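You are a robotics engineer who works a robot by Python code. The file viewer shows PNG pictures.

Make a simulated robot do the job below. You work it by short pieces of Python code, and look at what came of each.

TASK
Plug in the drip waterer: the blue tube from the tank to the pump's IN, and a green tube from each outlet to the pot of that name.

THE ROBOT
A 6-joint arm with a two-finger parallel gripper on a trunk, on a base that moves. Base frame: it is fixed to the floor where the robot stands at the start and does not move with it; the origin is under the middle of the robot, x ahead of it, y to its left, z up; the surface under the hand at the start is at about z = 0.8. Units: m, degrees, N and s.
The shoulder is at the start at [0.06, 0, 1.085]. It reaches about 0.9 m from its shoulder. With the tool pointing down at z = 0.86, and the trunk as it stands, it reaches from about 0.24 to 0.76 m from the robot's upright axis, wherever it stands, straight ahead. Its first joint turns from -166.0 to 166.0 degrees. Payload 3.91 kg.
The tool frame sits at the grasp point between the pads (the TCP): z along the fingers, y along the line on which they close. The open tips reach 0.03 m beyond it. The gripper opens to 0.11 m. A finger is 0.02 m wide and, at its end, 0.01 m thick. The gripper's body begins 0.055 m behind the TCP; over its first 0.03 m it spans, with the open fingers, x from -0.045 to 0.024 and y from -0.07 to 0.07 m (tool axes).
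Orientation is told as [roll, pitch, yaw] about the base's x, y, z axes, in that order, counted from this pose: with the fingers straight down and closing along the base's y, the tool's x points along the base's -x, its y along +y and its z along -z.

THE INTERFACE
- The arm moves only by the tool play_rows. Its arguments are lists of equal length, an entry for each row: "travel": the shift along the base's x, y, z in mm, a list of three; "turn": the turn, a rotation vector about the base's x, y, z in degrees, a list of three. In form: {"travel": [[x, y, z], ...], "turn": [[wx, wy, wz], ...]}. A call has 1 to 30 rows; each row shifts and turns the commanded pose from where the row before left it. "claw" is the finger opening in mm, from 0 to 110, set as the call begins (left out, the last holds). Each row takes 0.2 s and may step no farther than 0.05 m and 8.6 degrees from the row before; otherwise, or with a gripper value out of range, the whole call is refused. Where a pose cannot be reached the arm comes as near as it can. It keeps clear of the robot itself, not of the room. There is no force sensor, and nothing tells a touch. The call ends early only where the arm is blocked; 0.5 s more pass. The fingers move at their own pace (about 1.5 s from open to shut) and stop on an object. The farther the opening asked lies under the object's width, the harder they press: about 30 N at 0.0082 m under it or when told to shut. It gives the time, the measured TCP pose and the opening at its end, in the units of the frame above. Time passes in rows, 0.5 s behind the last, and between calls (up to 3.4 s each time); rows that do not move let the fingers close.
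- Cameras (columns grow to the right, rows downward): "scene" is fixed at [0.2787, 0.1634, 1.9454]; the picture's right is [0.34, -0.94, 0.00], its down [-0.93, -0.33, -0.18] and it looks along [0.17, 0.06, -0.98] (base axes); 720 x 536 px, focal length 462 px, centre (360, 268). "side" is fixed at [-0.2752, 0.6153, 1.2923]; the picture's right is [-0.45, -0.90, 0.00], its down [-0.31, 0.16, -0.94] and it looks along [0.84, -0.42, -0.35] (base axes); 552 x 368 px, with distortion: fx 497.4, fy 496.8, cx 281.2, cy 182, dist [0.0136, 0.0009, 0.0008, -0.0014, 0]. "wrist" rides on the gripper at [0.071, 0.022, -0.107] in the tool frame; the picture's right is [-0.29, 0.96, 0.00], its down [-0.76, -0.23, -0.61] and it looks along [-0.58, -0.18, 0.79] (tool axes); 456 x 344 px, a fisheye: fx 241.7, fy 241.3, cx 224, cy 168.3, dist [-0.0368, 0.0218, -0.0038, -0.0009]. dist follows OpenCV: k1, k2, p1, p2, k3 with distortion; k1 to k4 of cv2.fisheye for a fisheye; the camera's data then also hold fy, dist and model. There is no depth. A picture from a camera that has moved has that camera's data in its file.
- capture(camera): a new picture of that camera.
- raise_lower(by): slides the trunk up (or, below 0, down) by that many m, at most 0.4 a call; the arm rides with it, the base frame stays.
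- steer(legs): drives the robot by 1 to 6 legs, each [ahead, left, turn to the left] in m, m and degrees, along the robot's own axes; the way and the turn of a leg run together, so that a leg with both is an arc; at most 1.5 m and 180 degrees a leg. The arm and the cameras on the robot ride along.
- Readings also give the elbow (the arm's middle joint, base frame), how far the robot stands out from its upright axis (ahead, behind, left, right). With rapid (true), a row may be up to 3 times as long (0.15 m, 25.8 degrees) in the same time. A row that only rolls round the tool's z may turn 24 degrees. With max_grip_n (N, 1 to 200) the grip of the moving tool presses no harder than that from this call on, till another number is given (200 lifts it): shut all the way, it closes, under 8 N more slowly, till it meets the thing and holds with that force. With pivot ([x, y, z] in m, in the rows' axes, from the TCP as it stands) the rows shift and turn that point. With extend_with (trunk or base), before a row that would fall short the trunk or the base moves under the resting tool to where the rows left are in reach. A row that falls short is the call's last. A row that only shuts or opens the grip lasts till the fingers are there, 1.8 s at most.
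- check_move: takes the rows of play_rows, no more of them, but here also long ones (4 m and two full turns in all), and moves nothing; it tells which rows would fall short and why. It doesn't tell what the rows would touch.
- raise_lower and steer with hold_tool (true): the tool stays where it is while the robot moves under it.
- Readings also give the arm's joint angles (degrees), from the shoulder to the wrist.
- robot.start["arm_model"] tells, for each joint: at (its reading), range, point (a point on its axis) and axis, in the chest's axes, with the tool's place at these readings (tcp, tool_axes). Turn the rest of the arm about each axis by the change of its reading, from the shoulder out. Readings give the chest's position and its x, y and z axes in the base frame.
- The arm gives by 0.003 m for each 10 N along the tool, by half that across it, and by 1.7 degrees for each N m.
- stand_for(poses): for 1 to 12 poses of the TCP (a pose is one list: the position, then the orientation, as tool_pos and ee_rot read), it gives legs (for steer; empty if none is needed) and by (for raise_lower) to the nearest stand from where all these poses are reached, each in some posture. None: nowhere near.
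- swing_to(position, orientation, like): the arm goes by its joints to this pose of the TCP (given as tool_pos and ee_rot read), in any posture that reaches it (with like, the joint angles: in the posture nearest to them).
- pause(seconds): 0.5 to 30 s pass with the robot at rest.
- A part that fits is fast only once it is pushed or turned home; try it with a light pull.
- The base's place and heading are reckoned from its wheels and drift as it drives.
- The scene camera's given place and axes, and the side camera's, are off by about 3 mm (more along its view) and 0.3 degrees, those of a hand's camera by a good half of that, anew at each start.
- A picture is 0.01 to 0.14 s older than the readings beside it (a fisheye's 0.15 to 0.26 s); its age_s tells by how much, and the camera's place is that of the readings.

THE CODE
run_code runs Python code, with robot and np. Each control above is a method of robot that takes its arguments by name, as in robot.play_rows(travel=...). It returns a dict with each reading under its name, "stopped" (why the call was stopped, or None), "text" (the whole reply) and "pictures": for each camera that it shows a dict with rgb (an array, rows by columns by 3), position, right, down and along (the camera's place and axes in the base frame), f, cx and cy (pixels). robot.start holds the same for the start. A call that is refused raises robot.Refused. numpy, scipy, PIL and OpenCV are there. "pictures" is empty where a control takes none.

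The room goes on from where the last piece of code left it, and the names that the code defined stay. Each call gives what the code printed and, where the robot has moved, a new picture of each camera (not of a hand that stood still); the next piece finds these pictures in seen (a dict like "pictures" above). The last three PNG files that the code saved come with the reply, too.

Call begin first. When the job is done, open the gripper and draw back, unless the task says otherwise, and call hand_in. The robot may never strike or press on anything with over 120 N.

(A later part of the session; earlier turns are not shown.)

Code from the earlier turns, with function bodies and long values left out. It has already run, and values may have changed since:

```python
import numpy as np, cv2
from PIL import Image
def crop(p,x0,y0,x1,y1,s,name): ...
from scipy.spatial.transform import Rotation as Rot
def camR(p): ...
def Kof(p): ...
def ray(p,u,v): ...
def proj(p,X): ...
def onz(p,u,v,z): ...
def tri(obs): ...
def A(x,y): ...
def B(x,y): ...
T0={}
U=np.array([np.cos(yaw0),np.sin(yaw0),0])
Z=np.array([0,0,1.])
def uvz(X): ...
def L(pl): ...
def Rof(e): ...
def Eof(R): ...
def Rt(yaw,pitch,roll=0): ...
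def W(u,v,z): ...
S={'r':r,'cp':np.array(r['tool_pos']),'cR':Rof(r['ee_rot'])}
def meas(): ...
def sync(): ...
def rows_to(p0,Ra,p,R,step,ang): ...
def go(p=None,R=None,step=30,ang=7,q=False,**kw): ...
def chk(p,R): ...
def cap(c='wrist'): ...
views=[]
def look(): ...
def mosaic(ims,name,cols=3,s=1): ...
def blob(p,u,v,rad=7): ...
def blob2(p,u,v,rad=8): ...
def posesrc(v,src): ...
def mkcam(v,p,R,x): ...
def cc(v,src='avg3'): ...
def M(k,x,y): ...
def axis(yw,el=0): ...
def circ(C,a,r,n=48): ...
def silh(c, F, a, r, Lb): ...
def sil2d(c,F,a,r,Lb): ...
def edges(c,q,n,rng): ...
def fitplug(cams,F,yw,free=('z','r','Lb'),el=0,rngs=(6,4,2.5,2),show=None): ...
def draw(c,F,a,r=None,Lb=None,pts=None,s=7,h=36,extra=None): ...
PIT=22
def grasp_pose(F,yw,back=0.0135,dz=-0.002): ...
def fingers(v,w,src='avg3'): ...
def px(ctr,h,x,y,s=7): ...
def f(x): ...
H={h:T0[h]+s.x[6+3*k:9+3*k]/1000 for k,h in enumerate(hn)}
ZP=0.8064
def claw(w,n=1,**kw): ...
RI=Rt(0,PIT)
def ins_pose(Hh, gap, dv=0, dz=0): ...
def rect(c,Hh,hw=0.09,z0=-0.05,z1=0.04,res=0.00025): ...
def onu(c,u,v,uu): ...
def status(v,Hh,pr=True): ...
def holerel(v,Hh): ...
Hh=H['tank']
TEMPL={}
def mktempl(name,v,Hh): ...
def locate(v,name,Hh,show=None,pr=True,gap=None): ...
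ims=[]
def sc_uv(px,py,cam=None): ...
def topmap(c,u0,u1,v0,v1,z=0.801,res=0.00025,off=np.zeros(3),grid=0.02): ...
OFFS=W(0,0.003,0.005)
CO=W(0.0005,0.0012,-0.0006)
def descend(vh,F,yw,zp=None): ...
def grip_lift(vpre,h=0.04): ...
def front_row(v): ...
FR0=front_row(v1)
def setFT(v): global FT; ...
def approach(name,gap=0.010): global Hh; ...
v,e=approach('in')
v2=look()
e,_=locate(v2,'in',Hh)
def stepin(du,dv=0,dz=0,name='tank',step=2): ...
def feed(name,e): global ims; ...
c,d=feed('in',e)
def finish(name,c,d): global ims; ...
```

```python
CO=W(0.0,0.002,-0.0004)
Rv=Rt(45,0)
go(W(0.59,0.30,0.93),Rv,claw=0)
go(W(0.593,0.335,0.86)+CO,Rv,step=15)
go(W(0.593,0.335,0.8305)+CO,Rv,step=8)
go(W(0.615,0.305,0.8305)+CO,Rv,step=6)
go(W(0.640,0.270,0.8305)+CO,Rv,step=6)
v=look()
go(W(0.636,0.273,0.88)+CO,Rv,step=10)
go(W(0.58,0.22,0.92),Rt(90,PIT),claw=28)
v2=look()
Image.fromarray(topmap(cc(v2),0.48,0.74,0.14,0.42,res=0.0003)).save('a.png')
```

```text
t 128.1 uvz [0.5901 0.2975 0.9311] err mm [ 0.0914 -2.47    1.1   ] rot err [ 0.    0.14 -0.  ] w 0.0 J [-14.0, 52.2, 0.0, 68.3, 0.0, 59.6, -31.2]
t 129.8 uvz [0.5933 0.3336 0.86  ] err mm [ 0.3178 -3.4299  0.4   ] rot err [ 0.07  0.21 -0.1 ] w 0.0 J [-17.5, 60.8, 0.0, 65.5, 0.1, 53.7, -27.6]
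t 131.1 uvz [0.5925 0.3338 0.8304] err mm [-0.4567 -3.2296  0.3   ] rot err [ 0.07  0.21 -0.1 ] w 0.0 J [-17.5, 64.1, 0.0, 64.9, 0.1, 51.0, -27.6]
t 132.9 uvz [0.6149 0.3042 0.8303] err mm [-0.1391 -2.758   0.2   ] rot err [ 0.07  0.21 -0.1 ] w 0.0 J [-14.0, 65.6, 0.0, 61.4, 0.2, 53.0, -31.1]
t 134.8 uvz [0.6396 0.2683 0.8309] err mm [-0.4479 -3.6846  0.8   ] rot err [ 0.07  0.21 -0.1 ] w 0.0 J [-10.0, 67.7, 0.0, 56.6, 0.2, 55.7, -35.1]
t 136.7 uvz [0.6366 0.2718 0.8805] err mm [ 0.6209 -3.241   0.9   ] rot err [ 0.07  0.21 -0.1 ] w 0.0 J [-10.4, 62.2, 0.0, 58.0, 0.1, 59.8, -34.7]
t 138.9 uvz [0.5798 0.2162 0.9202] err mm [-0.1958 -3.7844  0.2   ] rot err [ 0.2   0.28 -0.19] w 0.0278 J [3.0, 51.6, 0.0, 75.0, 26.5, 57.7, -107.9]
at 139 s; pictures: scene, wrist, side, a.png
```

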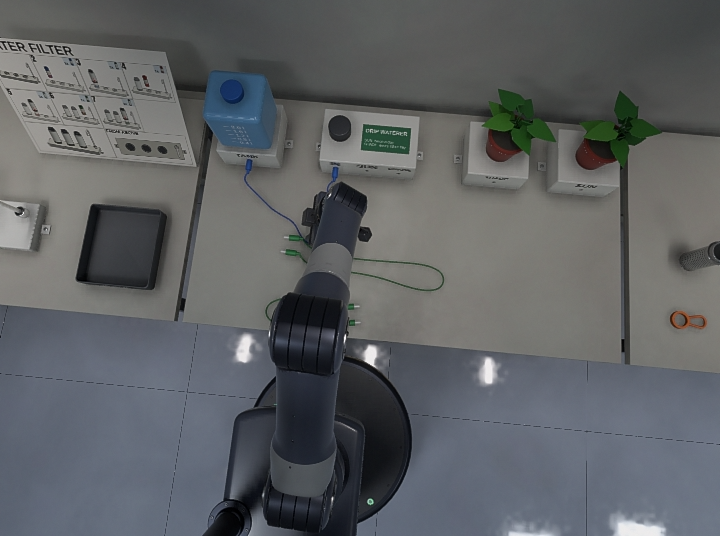

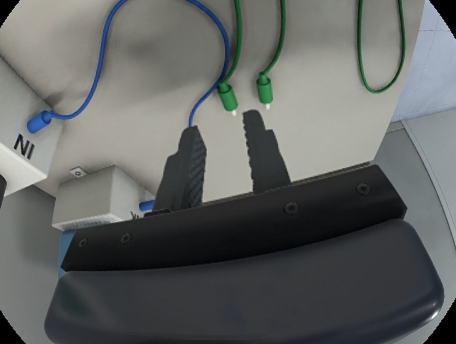

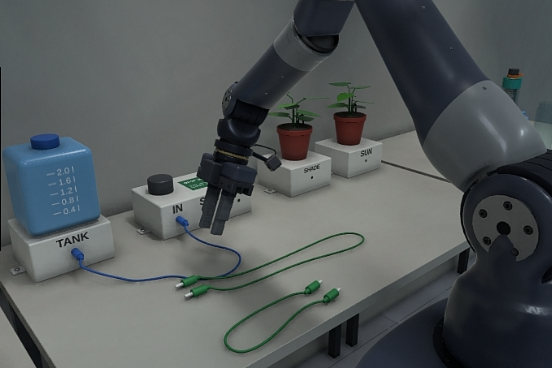

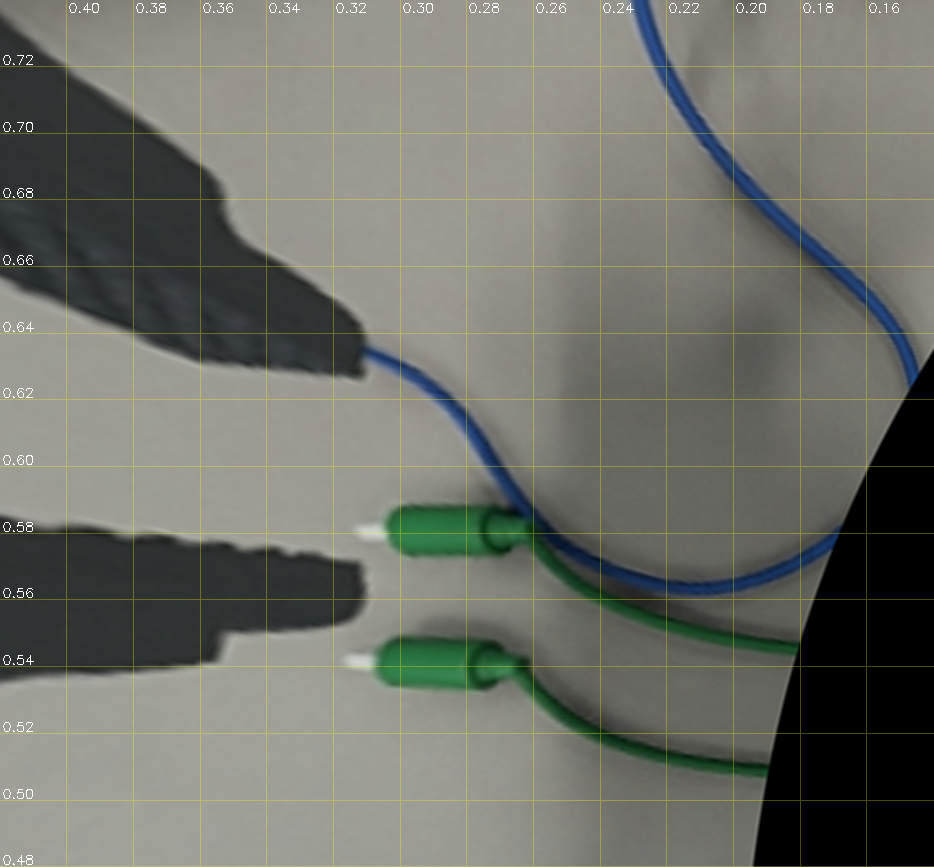

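```python
go(W(0.58,0.17,0.97),Rt(0,25),claw=110)
rel_p=S['cp']-meas()[0]
r=robot.steer(legs=[[0,-0.32,0]]); S['r']=r; print(r['text'])
S['r']=robot.pause(seconds=0.5); sync()
print(uvz(np.r_[r['robot x, y, heading'][:2],0]))
for h in ('sun','shade','pshade','psun'):
    Hx=H.get(h,T0[h]+W(0,-0.004,-0.004)); chk(ins_pose(Hx,-0.022),RI)
```

```text
t 142.4 uvz [0.5806 0.1674 0.9693] err mm [ 0.5972 -2.6391 -0.7   ] rot err [ 0.36 -0.   -0.03] w 0.1099 J [0.0, 36.6, 0.0, 93.3, 0.6, 24.9, -0.4]
time: 144.4
tool_pos: [0.5995, 0.0004, 0.9701]
ee_rot: [0.5, -25.1, 14.2]
gripper_width: 0.1099
joint angles: [0.1, 36.6, 0.0, 93.3, 0.9, 25.0, -0.7]
elbow: [0.2868, -0.0815, 1.3963]
trunk travel left (down, up): [-0.525, 0.065]
robot x, y, heading: [0.0424, -0.1402, 14.5]
stands out: [0.601, 0.296, 0.296, 0.296]
chest position: [0.0383, -0.1445, 1.0851]
chest axes: [[0.9688, 0.248, -0.0008], [-0.248, 0.9688, 0.001], [0.001, -0.0008, 1.0]]
[ 0.0059 -0.1464  0.    ]
every row is in reach
every row is in reach
every row is in reach
every row is in reach
at 145 s; pictures: scene, wrist, side
```

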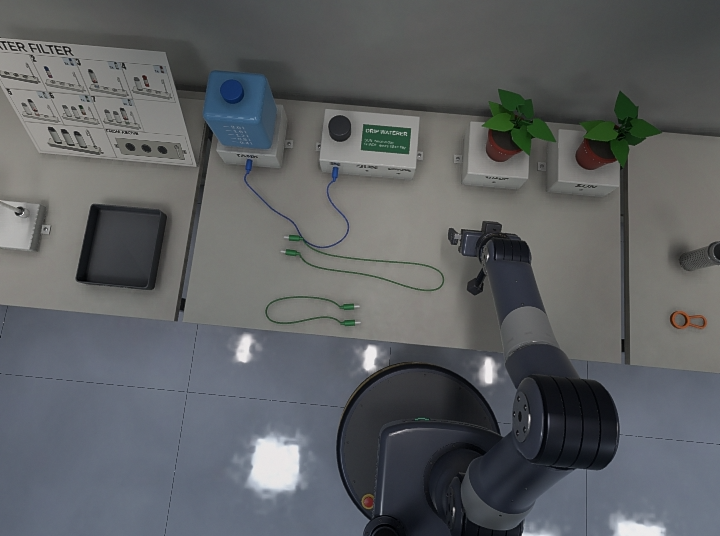

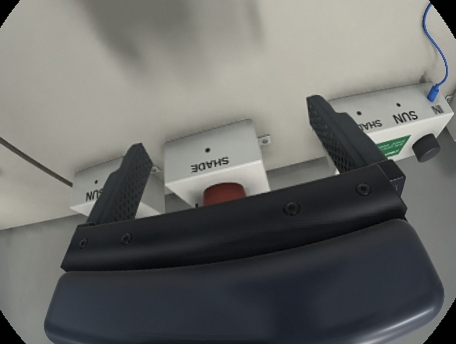

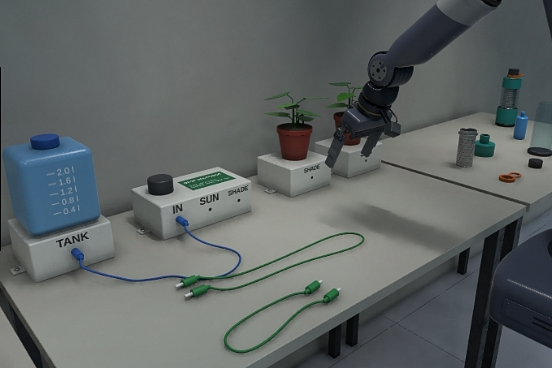

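```python
views2=[]
for (u,v,z,yw,pt) in [(0.68,0.075,0.885,0,26),(0.62,0.04,0.95,10,25),(0.66,-0.13,0.90,-15,25),(0.69,-0.205,0.88,0,26),(0.66,-0.25,0.95,10,18),(0.64,-0.34,0.90,-15,25),(0.685,-0.425,0.88,0,28),(0.66,-0.45,0.94,5,20)]:
    if not go(W(u,v,z),Rt(yw,pt)): break
    views2.append(look())
mosaic([v['rgb'] for v in views2],'a.png')
hn2=['sun','shade','pshade','psun']
H0=dict(H); H0['pshade']=W(0.761,-0.208,0.840); H0['psun']=W(0.762,-0.428,0.840)
for i,v in enumerate(views2):
    for h in hn2:
        q=proj(cc(v),H0[h]); b=blob2(v,*q,rad=7)
        if b is not None: print(i,h,np.round(q,1),np.round(b,1))
```

```text
t 147.8 uvz [0.6807 0.0758 0.8865] err mm [0.6571 0.7912 1.5   ] rot err [-0.   0.1  0.2] w 0.1099 J [-22.9, 62.5, 0.0, 60.6, -17.5, 33.9, 35.2]
t 149.6 uvz [0.6209 0.0406 0.9518] err mm [0.9493 0.6206 1.8   ] rot err [ 0.28 -0.05 -0.07] w 0.1099 J [-20.1, 47.2, 0.0, 78.1, -7.9, 30.1, 16.1]
t 152.3 uvz [ 0.66   -0.1301  0.9003] err mm [ 0.0479 -0.107   0.3   ] rot err [0.2  0.05 0.38] w 0.1099 J [-4.5, 53.8, 0.0, 75.8, -16.9, 27.6, 32.5]
t 154.0 uvz [ 0.6895 -0.2036  0.88  ] err mm [-0.5202  1.3823  0.    ] rot err [0.09 0.   0.34] w 0.1099 J [5.8, 59.1, 0.0, 69.6, 6.5, 25.6, -11.4]
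t 155.5 uvz [ 0.6604 -0.2495  0.9513] err mm [0.3671 0.5105 1.3   ] rot err [ 0.11 -0.08 -0.07] w 0.1099 J [11.7, 51.8, 0.0, 67.0, 9.7, 44.7, -27.7]
t 157.2 uvz [ 0.6421 -0.3386  0.9   ] err mm [2.061  1.3541 0.    ] rot err [ 0.32 -0.19 -0.03] w 0.1099 J [18.8, 54.7, 0.0, 74.0, 4.7, 26.3, -7.7]
t 159.0 uvz [ 0.6864 -0.4246  0.8795] err mm [ 1.3573  0.4262 -0.5   ] rot err [ 0.44 -0.1   0.34] w 0.1099 J [27.6, 66.5, 0.0, 54.0, 22.5, 36.6, -43.4]
t 160.7 uvz [ 0.6606 -0.4503  0.9409] err mm [ 0.5846 -0.3416  0.9   ] rot err [ 0.01 -0.1   0.2 ] w 0.1099 J [30.0, 62.2, 0.0, 48.5, 14.2, 53.6, -42.2]
0 sun [276.9 146.9] [280.3 146.   44.6 128.7]
0 shade [194.5 167.5] [197.4 166.2  39.3 127.7]
0 pshade [ 44.7 205.5] [ 44.9 205.4  10.2 118. ]
1 sun [276.5 131.7] [278.3 131.2  19.8 138. ]
1 shade [215.4 141.2] [217.2 140.5  21.6 136.7]
1 pshade [ 64.2 169.5] [ 64.6 170.2  11.  119.6]
2 shade [408.2  93.1] [409.2  91.   30.2 126. ]
2 pshade [202.4 173.1] [203.2 171.9  26.3 110. ]
2 psun [ 96.6 215.9] [ 98.  221.6   7.3  26.7]
3 shade [445.3 108.5] [445.9 108.4  19.6 140.3]
3 pshade [234.3 157. ] [235.7 157.5  49.2 114.6]
3 psun [ 63.  201.3] [ 63.2 201.4  14.3 119.7]
4 sun [442.6 115.2] [442.6 114.3   6.5 125. ]
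4 shade [413.2 116.9] [413.3 115.7   9.1 144.3]
4 pshade [259.8 130.3] [259.9 129.8  23.1 138.3]
4 psun [ 90.5 158.2] [ 90.3 157.5  13.6 129. ]
5 pshade [384.5 110.1] [384.2 109.3  31.3 128.3]
5 psun [204.5 180.7] [204.1 179.5  23.1 120.7]
6 pshade [433.3 109.3] [432.3 108.   21.9 126.7]
6 psun [235.3 156.5] [235.9 155.   48.5 112. ]
7 pshade [408.4 107.6] [408.  106.9  12.7 129.3]
7 psun [251.2 132.8] [251.6 131.4  25.7 128.3]
at 161 s; pictures: scene, wrist, side, a.png
```

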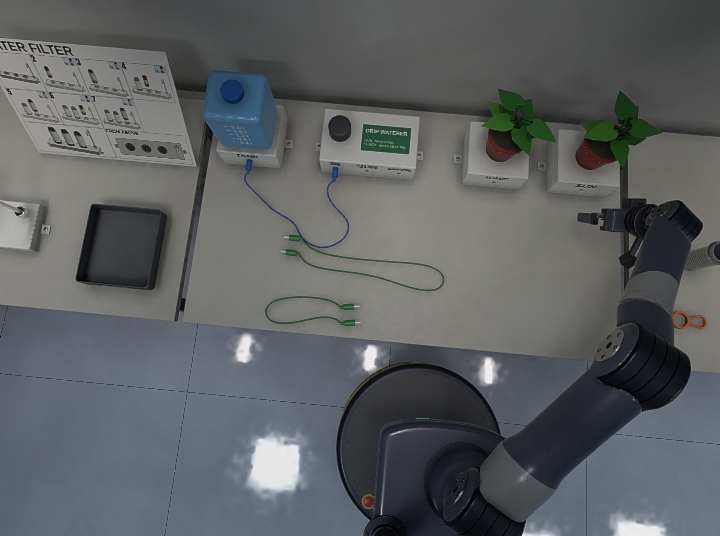

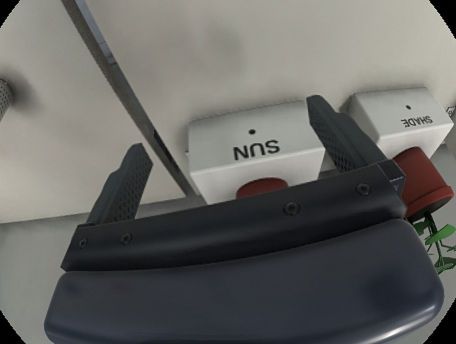

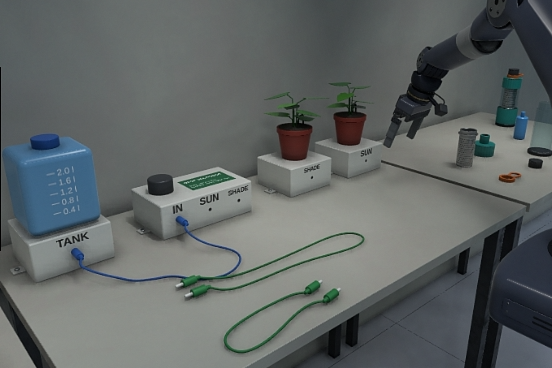

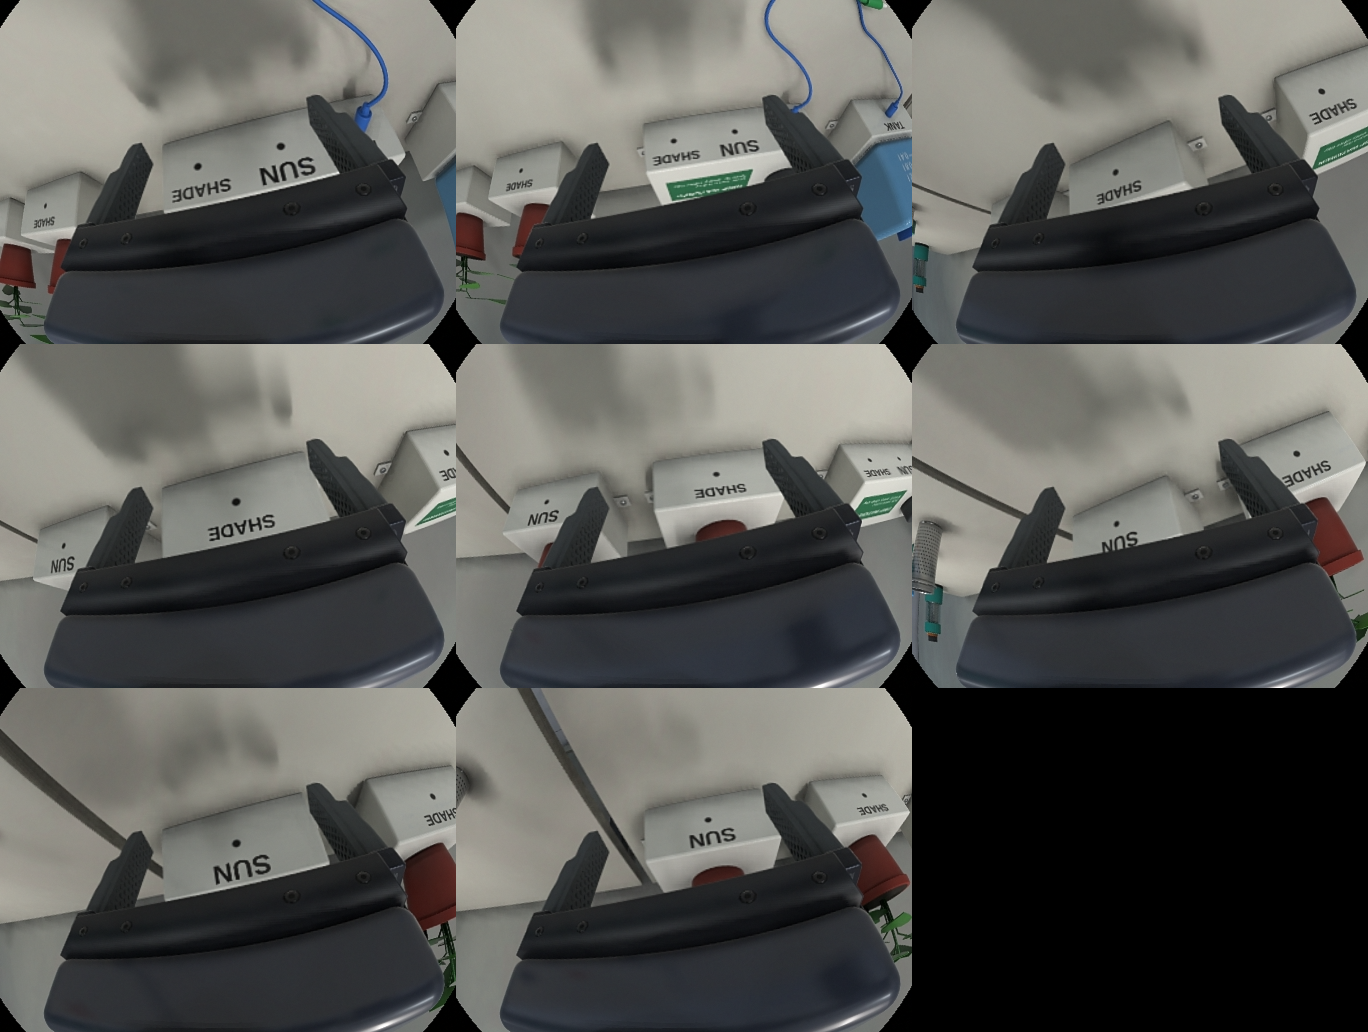

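```python
for h in hn2:
    ob=[]
    for i,v in enumerate(views2):
        c=cc(v); q=proj(c,H0[h]); b=blob2(v,*q,rad=7)
        if b is not None and b[3]>80 and b[2]>9.5: ob.append((c,b[0],b[1]))
    X,e=tri(ob); H[h]=X; print(h,uvz(X),e)
mktempl('pshade',views2[3],H['pshade']); mktempl('psun',views2[6],H['psun'])
CO=W(-0.0005,-0.0004,-0.0005)
go(W(0.60,-0.2,0.96),Rt(20,PIT),claw=22)
go(W(0.58,0.15,0.95),Rt(90,PIT))
Fg=W(0.580,0.299,ZP)
gp,gR=grasp_pose(Fg,90,dz=-0.0023)
go(gp+Z*0.03+CO,gR,step=20)
vh=look()
Fg,yg,_=fitplug([cc(vh)],Fg,90,free=(),show='b.png')
Image.fromarray(topmap(cc(vh),0.52,0.66,0.22,0.34,res=0.00015,grid=0.01)).save('a.png')
```

```text
sun [0.7646 0.1135 0.8377] [array([-0.2, -0.2]), array([0.1, 0.2])]
shade [0.7631 0.0329 0.8387] [array([-0.2, -0.1]), array([ 0.2, -0.1]), array([0.2, 0.9]), array([-0.1, -0.7])]
pshade [ 0.7615 -0.2077  0.8392] [array([ 0.2, -0.4]), array([ 0.1, -1. ]), array([-0.3,  0.7]), array([-1.1, -1.1]), array([0.1, 0.2]), array([0.2, 0.4]), array([0.6, 0.9]), array([0.1, 0.5])]
psun [ 0.7608 -0.4272  0.8397] [array([-0.5, -0.8]), array([ 0.3, -0.2]), array([0.3, 0.5]), array([-0.2,  0.4]), array([0.1, 0.3])]
t 163.5 uvz [ 0.5986 -0.2     0.9605] err mm [-1.4209 -0.0441  0.5   ] rot err [ 0.09  0.03 -0.16] w 0.0224 J [9.5, 42.0, 0.0, 84.8, 19.1, 35.3, -43.5]
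t 167.0 uvz [0.5798 0.1494 0.9505] err mm [-0.2273 -0.6049  0.5   ] rot err [-0.1   0.56  0.22] w 0.0224 J [-23.1, 54.5, 0.0, 62.4, 24.4, 57.1, -79.5]
t 169.0 uvz [0.5806 0.273  0.8609] err mm [ 1.0552 -0.8243 -0.5155] rot err [-0.2   0.65  0.26] w 0.0224 J [-33.7, 71.6, 0.0, 44.6, 22.9, 54.0, -68.5]
plug u,v,z,yaw,el,r,Lb [580.24 294.16 806.4   89.61   0.     7.4   25.  ] n 32 med 0.15
at 170 s; pictures: scene, wrist, side, b.png, a.png
```

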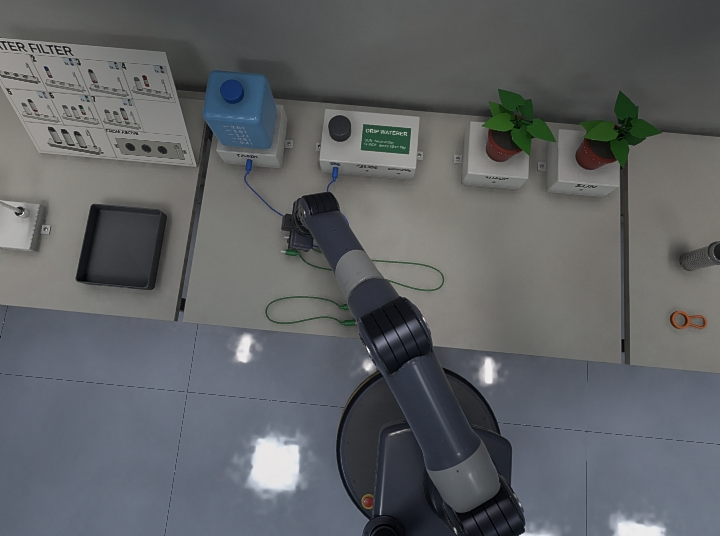

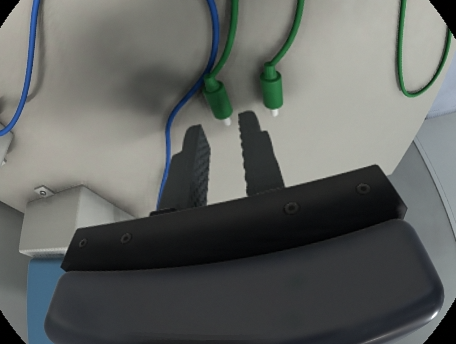

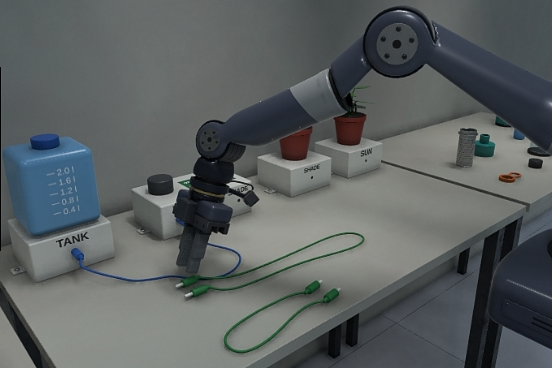

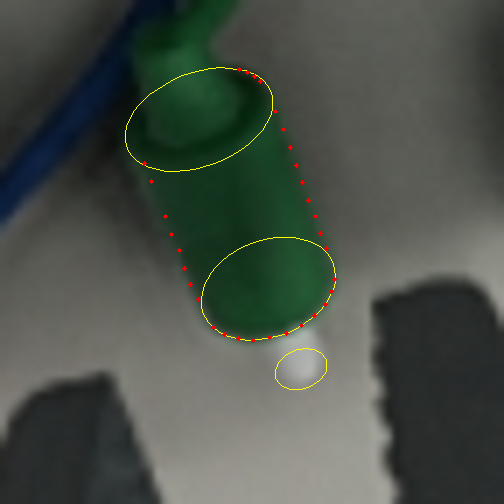

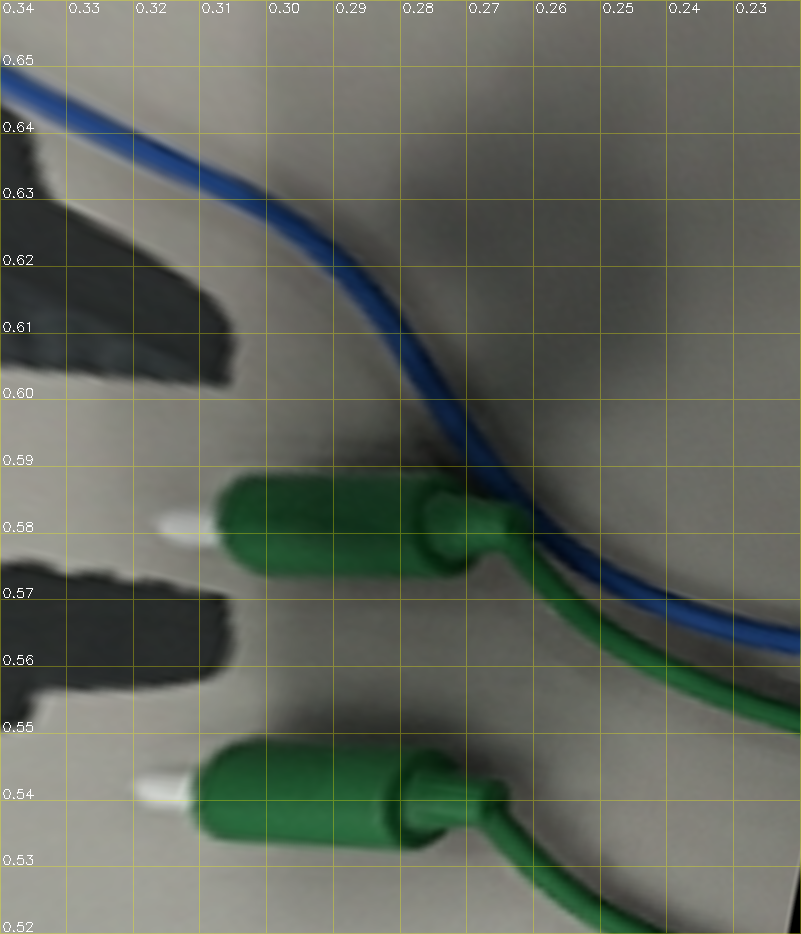

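```python
def survey(vh,F,yw):
    p0=S['cp'].copy(); a=axis(yw); vs=[vh]
    for d in (-0.035,0.025):
        go(p0+a*d,step=20,q=True); vs.append(look())
    Fz,yz,x=fitplug([cc(v) for v in vs],F,yw,free=('z',))
    return Fz,yz,vs
Fg,yg,vs=survey(vh,Fg,yg)
def descend2(v,F,yw,zp,fwd=0.0):
    Fa,ya,_=fitplug([cc(v)],np.r_[F[:2],zp],yw,free=(),rngs=(3,2))
    ya=(ya+yw)/2
    gp,gR=grasp_pose(Fa,ya,dz=-0.0023); pa,Ra=posesrc(v,'avg3'); tgt=S['cp']+(gp-pa)
    go(tgt+axis(ya)*fwd+Z*0.025,gR,step=15,q=True)
    go(tgt+axis(ya)*fwd,gR,step=8)
    if fwd: go(tgt,gR,step=4)
    v=look(); c=cc(v)
    Fb,yb,xb=fitplug([c],Fa,ya,free=(),rngs=(3,2))
    p,R=posesrc(v,'avg3'); ft=R.T@(Fb-p); print('F in tool',ft*1000,'tip z',(p+R[:,2]*0.03)[2],'yaw',ya,yb)
    Image.fromarray(draw(c,Fb,axis(yb),h=50,extra=fingers(v,S['r']['gripper_width']))).save('b.png')
    return v,Fb,yb,ft
zp=(Fg[2]+0.806)/2
vpre,Fb,yb,ft=descend2(vs[-1],Fg,yg,zp,fwd=0.008)
```

```text
plug u,v,z,yaw,el,r,Lb [580.19 295.41 805.76  90.13   0.     7.4   25.  ] n 80 med 0.38
plug u,v,z,yaw,el,r,Lb [579.95 295.91 805.88  89.48   0.     7.4   25.  ] n 24 med 0.09
t 174.4 uvz [0.5806 0.2795 0.8317] err mm [1.7604 0.0701 0.8001] rot err [-0.1   0.09 -0.07] w 0.0224 J [-34.2, 75.1, 0.0, 43.1, 23.4, 51.6, -68.7]
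t 175.3 uvz [0.5791 0.2723 0.8308] err mm [ 0.3216  0.8056 -0.0999] rot err [ 0.    0.19 -0.03] w 0.0224 J [-33.6, 74.2, 0.0, 45.0, 23.9, 50.8, -69.9]
plug u,v,z,yaw,el,r,Lb [580.32 296.16 805.88  88.99   0.     7.4   25.  ] n 21 med 0.11
F in tool [-13.2732  -0.7414  32.7134] tip z 0.8034277361220767 yaw 89.80891279042277 88.99033399557331
at 176 s; pictures: scene, wrist, side, b.png
```

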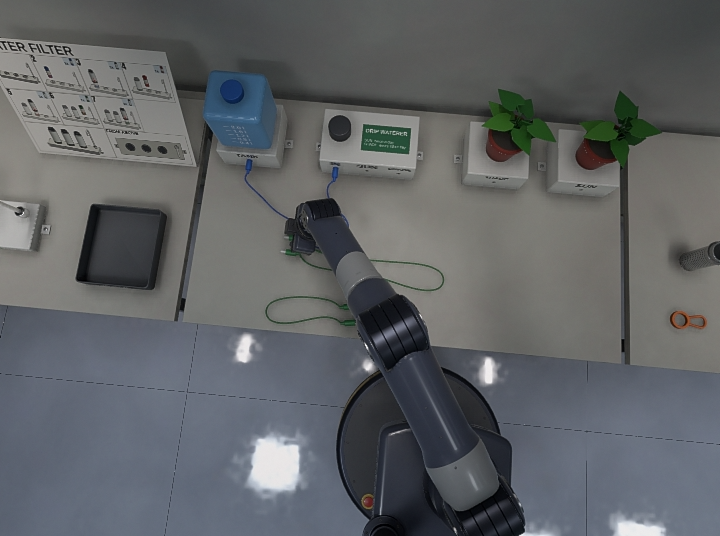

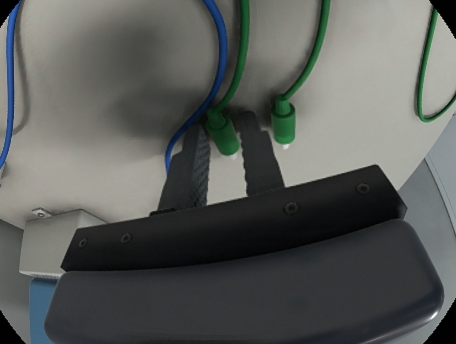

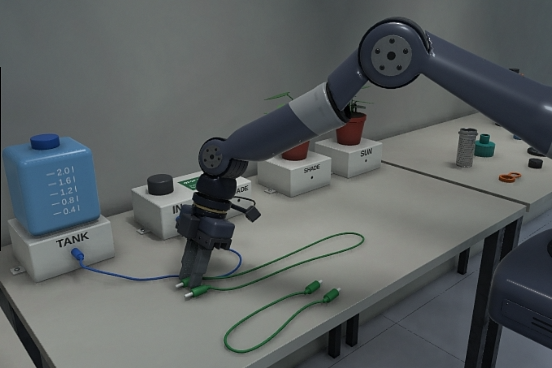

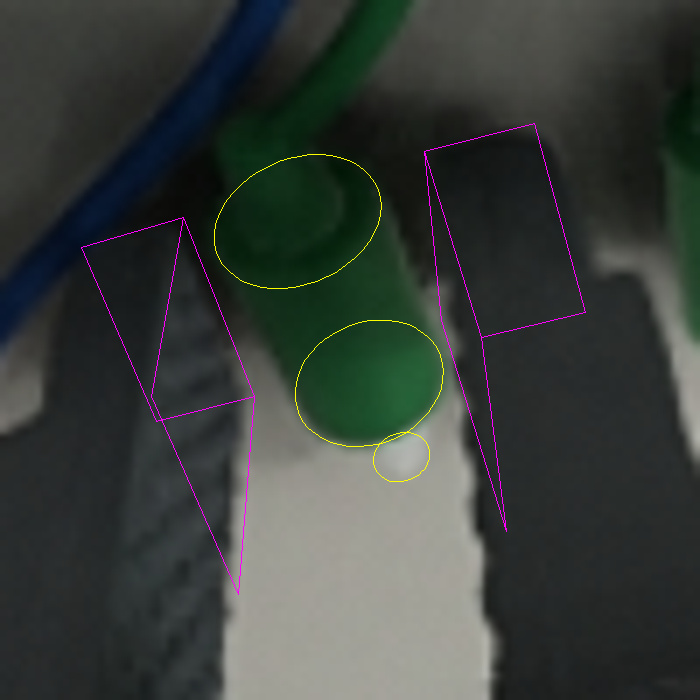

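```python
vl=grip_lift(vpre,0.06); setFT(vl)
ss=[]
go(W(0.62,0.17,0.94),Rt(30,PIT),step=15,ang=5); ss.append(cap('side'))
go(W(0.65,0.0,0.93),Rt(-15,PIT),step=15,ang=5); ss.append(cap('side'))
go(W(0.65,-0.2,0.91),Rt(-35,PIT),step=15,ang=5); ss.append(cap('side'))
mosaic([k['rgb'][130:368,60:500] for k in ss],'b.png',2,1.7)
```

```text
claw 0.0138 None
t 178.5 uvz [0.5798 0.2705 0.8909] err mm [ 1.0109 -0.9221  0.0001] rot err [ 0.    0.28 -0.1 ] w 0.0137 J [-33.5, 68.2, 0.0, 46.1, 22.4, 55.4, -67.5]
row shift 0.29 FT [-14.1726   0.      32.9951]
t 181.8 uvz [0.6209 0.1711 0.9405] err mm [0.9138 1.0851 0.5   ] rot err [0.29 0.05 0.11] w 0.0137 J [-29.6, 55.5, 0.0, 62.7, 0.8, 39.7, -1.1]
t 185.0 uvz [0.652  0.0005 0.9308] err mm [1.9852 0.4709 0.8   ] rot err [0.05 0.19 0.3 ] w 0.0138 J [-18.1, 53.2, 0.0, 69.1, -17.9, 40.3, 44.6]
t 188.2 uvz [ 0.6519 -0.2004  0.9119] err mm [ 1.8873 -0.4028  1.9   ] rot err [ 0.29 -0.08  0.11] w 0.0138 J [0.8, 53.4, 0.0, 73.2, -20.2, 36.6, 48.5]
at 188 s; pictures: scene, wrist, side, a.png, b.png
```

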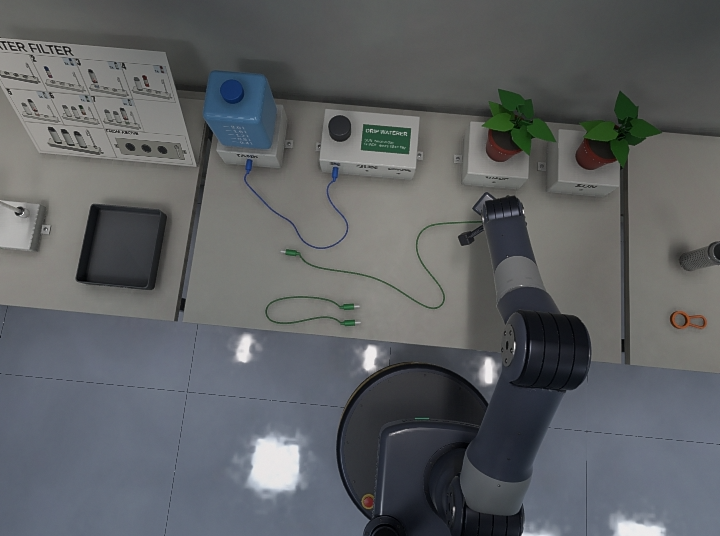

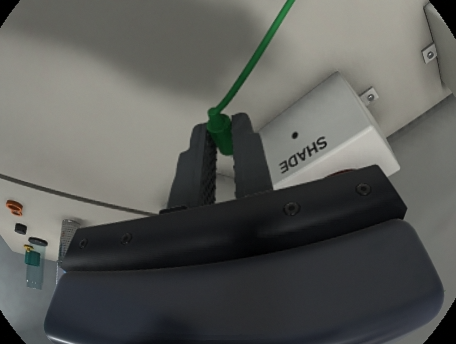

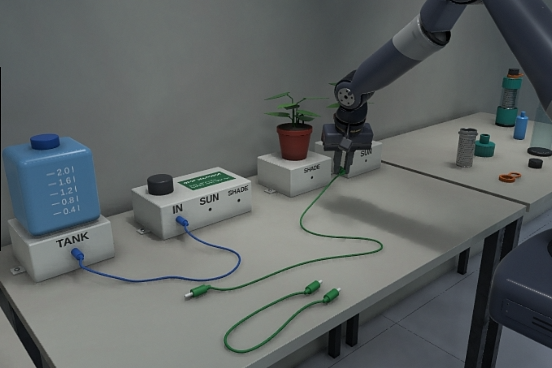

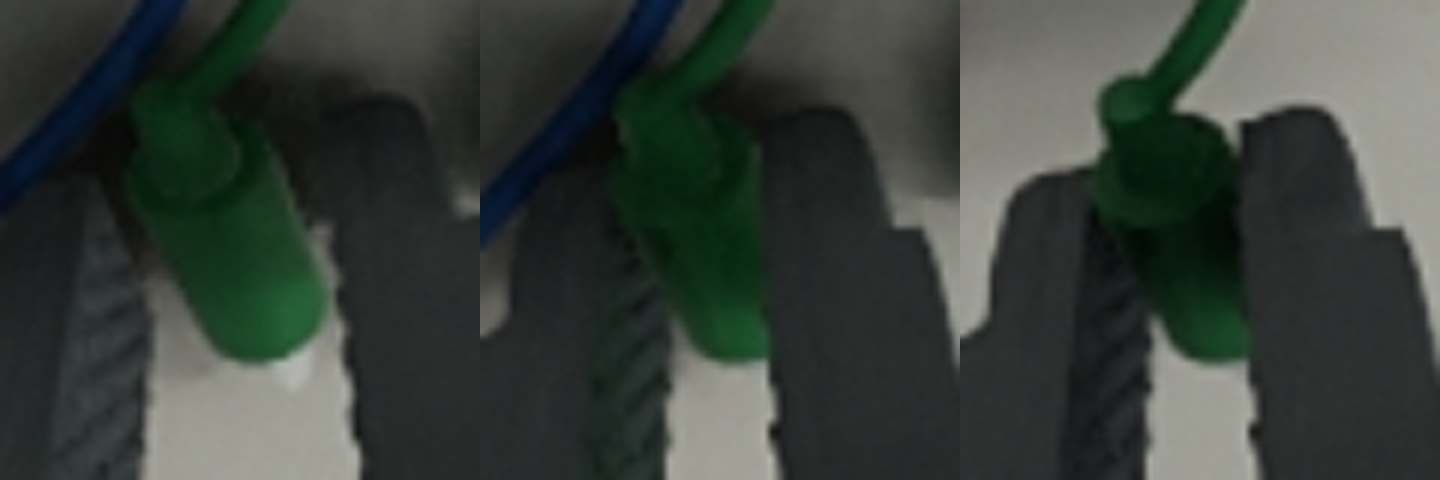

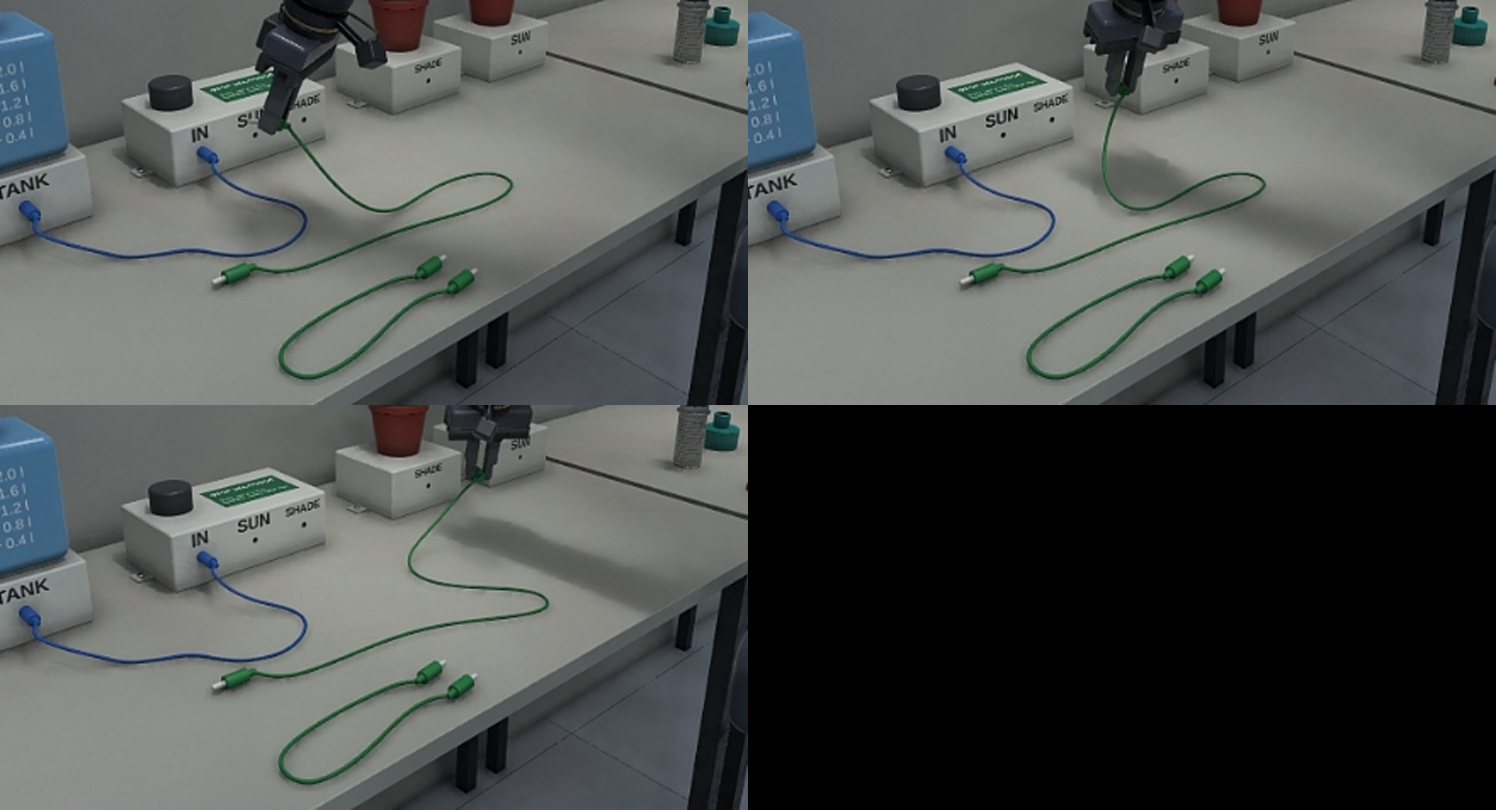

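```python
go(W(0.67,-0.39,0.88),RI,step=15,ang=5)
v,e=approach('psun')
go(S['cp']+W(-3-e[0],-e[1],-e[2]-0.2)/1000,step=4)
v2=look(); status(v2,Hh); e,_=locate(v2,'psun',Hh)
mosaic([k['rgb'][105:205,185:265] for k in (v,v2)],'a.png',2,6)
crop(cap('side'),290,60,430,200,6,'b.png')
```

```text
t 191.3 uvz [ 0.6704 -0.3909  0.8813] err mm [ 0.3794 -0.9007  1.3   ] rot err [ 0.19  0.1  -0.23] w 0.0137 J [24.3, 63.8, 0.0, 57.5, 14.2, 39.4, -33.7]
t 193.9 uvz [ 0.7122 -0.4148  0.8668] err mm [1.4293 1.8012 2.3436] rot err [ 0.19  0.1  -0.23] w 0.0137 J [24.8, 72.5, 0.0, 41.7, 12.6, 46.3, -31.8]
row shift 0.05 FT [-14.033   0.     33.08 ]
tip-hole mm {'cmd': [-10.6, 10.6, -0.6], 'meas': [-9.4, 12.2, 1.4], 'cam': [-8.8, 13.0, 1.6], 'avg': [-9.1, 12.6, 1.5]}
blob [223.5 166.5  60.6  91.9] hole seen - H [0.   1.63 1.42] tip - seen hole [-9.11 10.95  0.11]
ncc 0.98 hole-H [-0.   1.5  1.3] tip-hole [-9.11 11.08  0.23]
t 195.7 uvz [ 0.7161 -0.4264  0.865 ] err mm [-0.848   1.3585  0.9779] rot err [ 0.19  0.1  -0.33] w 0.0137 J [25.6, 74.5, 0.0, 37.7, 12.6, 48.5, -32.1]
tip-hole mm {'cmd': [-4.5, -0.5, -1.1], 'meas': [-5.4, 1.0, -0.2], 'cam': [-3.1, 0.1, 0.5], 'avg': [-4.2, 0.5, 0.2]}
ncc 0.96 hole-H [-0.   0.8  0.2] tip-hole [-4.24 -0.25 -0.04]
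at 196 s; pictures: scene, wrist, side, a.png, b.png
```

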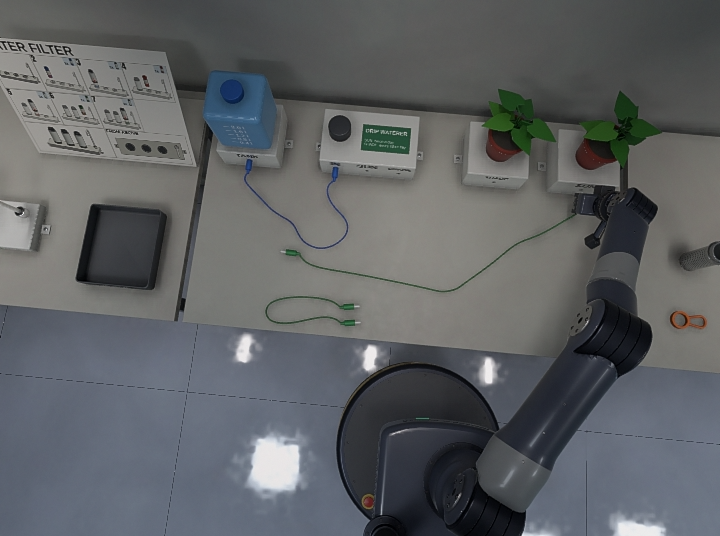

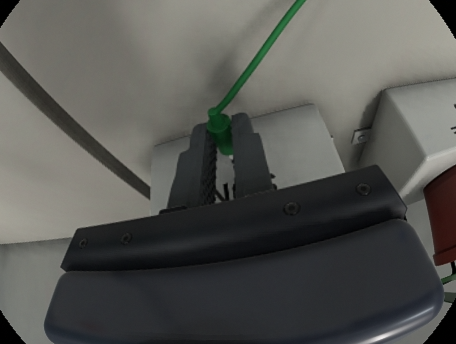

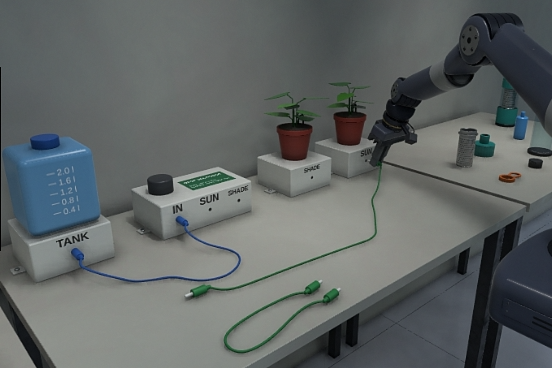

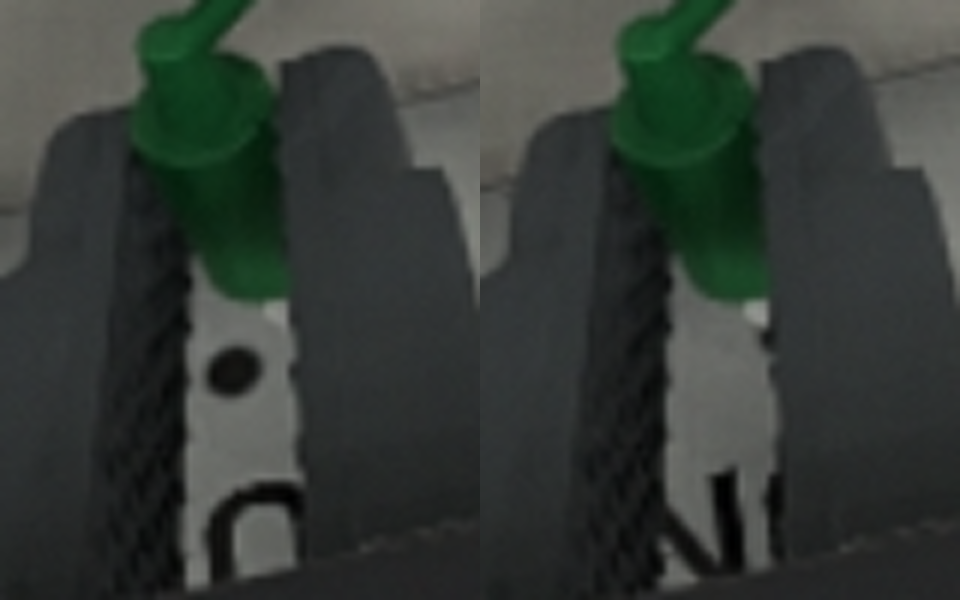

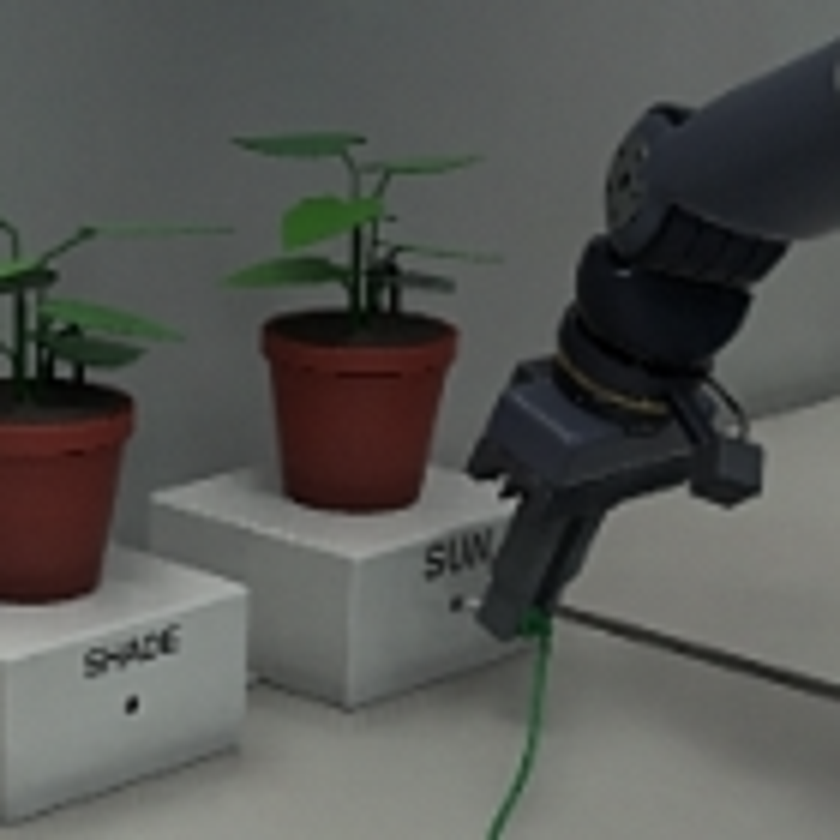

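```python
c,d=feed('psun',e)
```

```text
cmd -2.2 depth -2.0 e [-1.  -0.7 -0.7] ncc 0.96 row 0.0 rot [ 0.23  0.11 -0.27]
cmd 0.8 depth 0.6 e [ 1.7 -0.1 -0.7] ncc 0.96 row 0.0 rot [ 0.22  0.08 -0.27]
cmd 3.8 depth 4.6 e [ 5.9 -0.2 -1. ] ncc 0.96 row -0.2 rot [ 0.23  0.11 -0.34]
cmd 6.8 depth 4.7 e [ 6.2  0.2 -1.1] ncc 0.96 row -0.3 rot [ 0.3   0.45 -0.24]
cmd 9.8 depth 7.7 e [10.1 -0.1 -1.7] ncc 0.96 row -0.3 rot [ 0.22  0.38 -0.24]
cmd 12.8 depth 9.4 e [11.3 -0.  -1.4] ncc 0.95 row -0.5 rot [ 0.22  0.52 -0.28]
cmd 15.8 depth 10.5 e [13.1 -0.1 -1.9] ncc 0.97 row -0.5 rot [ 0.22  0.81 -0.27]
at 205 s; pictures: scene, wrist, side, a.png
```

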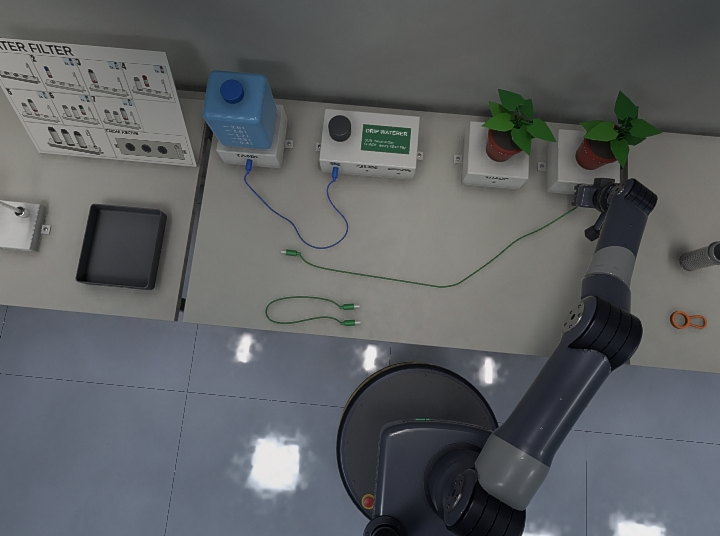

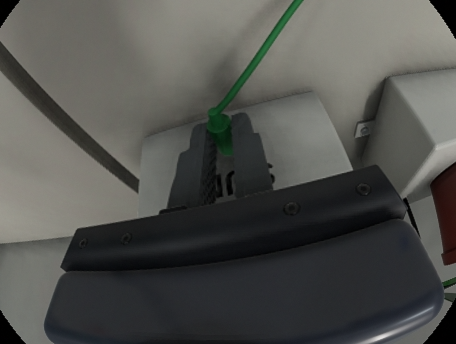

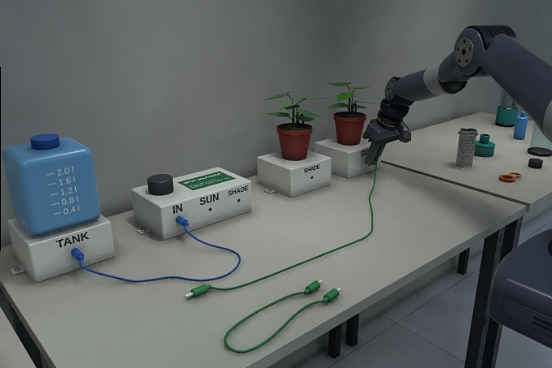

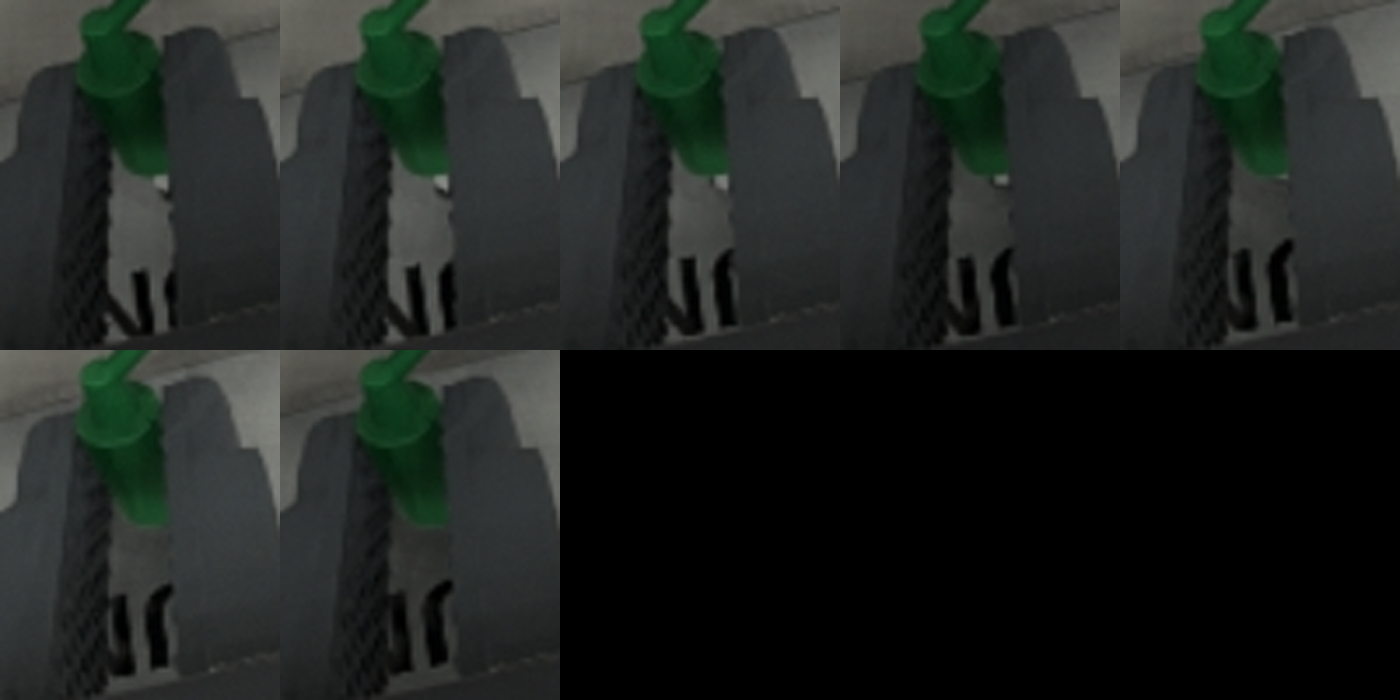

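```python
ims=[]
c,d,e=stepin(2,0,0.7,'psun')
for k in range(3):
    if c-e[0]>4.5: break
    c,d,e=stepin(2,0,0,'psun')
mosaic(ims,'a.png',4,4)
```

```text
cmd 17.8 depth 13.4 e [16.1 -0.2 -1.9] ncc 0.96 row -0.4 rot [ 0.22  0.66 -0.2 ]
cmd 19.8 depth 14.6 e [17.  -0.1 -1.7] ncc 0.94 row -0.3 rot [ 0.23  0.99 -0.22]
cmd 21.8 depth 14.9 e [17.5 -0.2 -1.9] ncc 0.94 row -0.1 rot [ 0.22  1.02 -0.24]
cmd 23.8 depth 14.8 e [17.7 -0.2 -2.1] ncc 0.94 row -0.3 rot [ 0.32  1.29 -0.25]
at 209 s; pictures: scene, wrist, side, a.png
```

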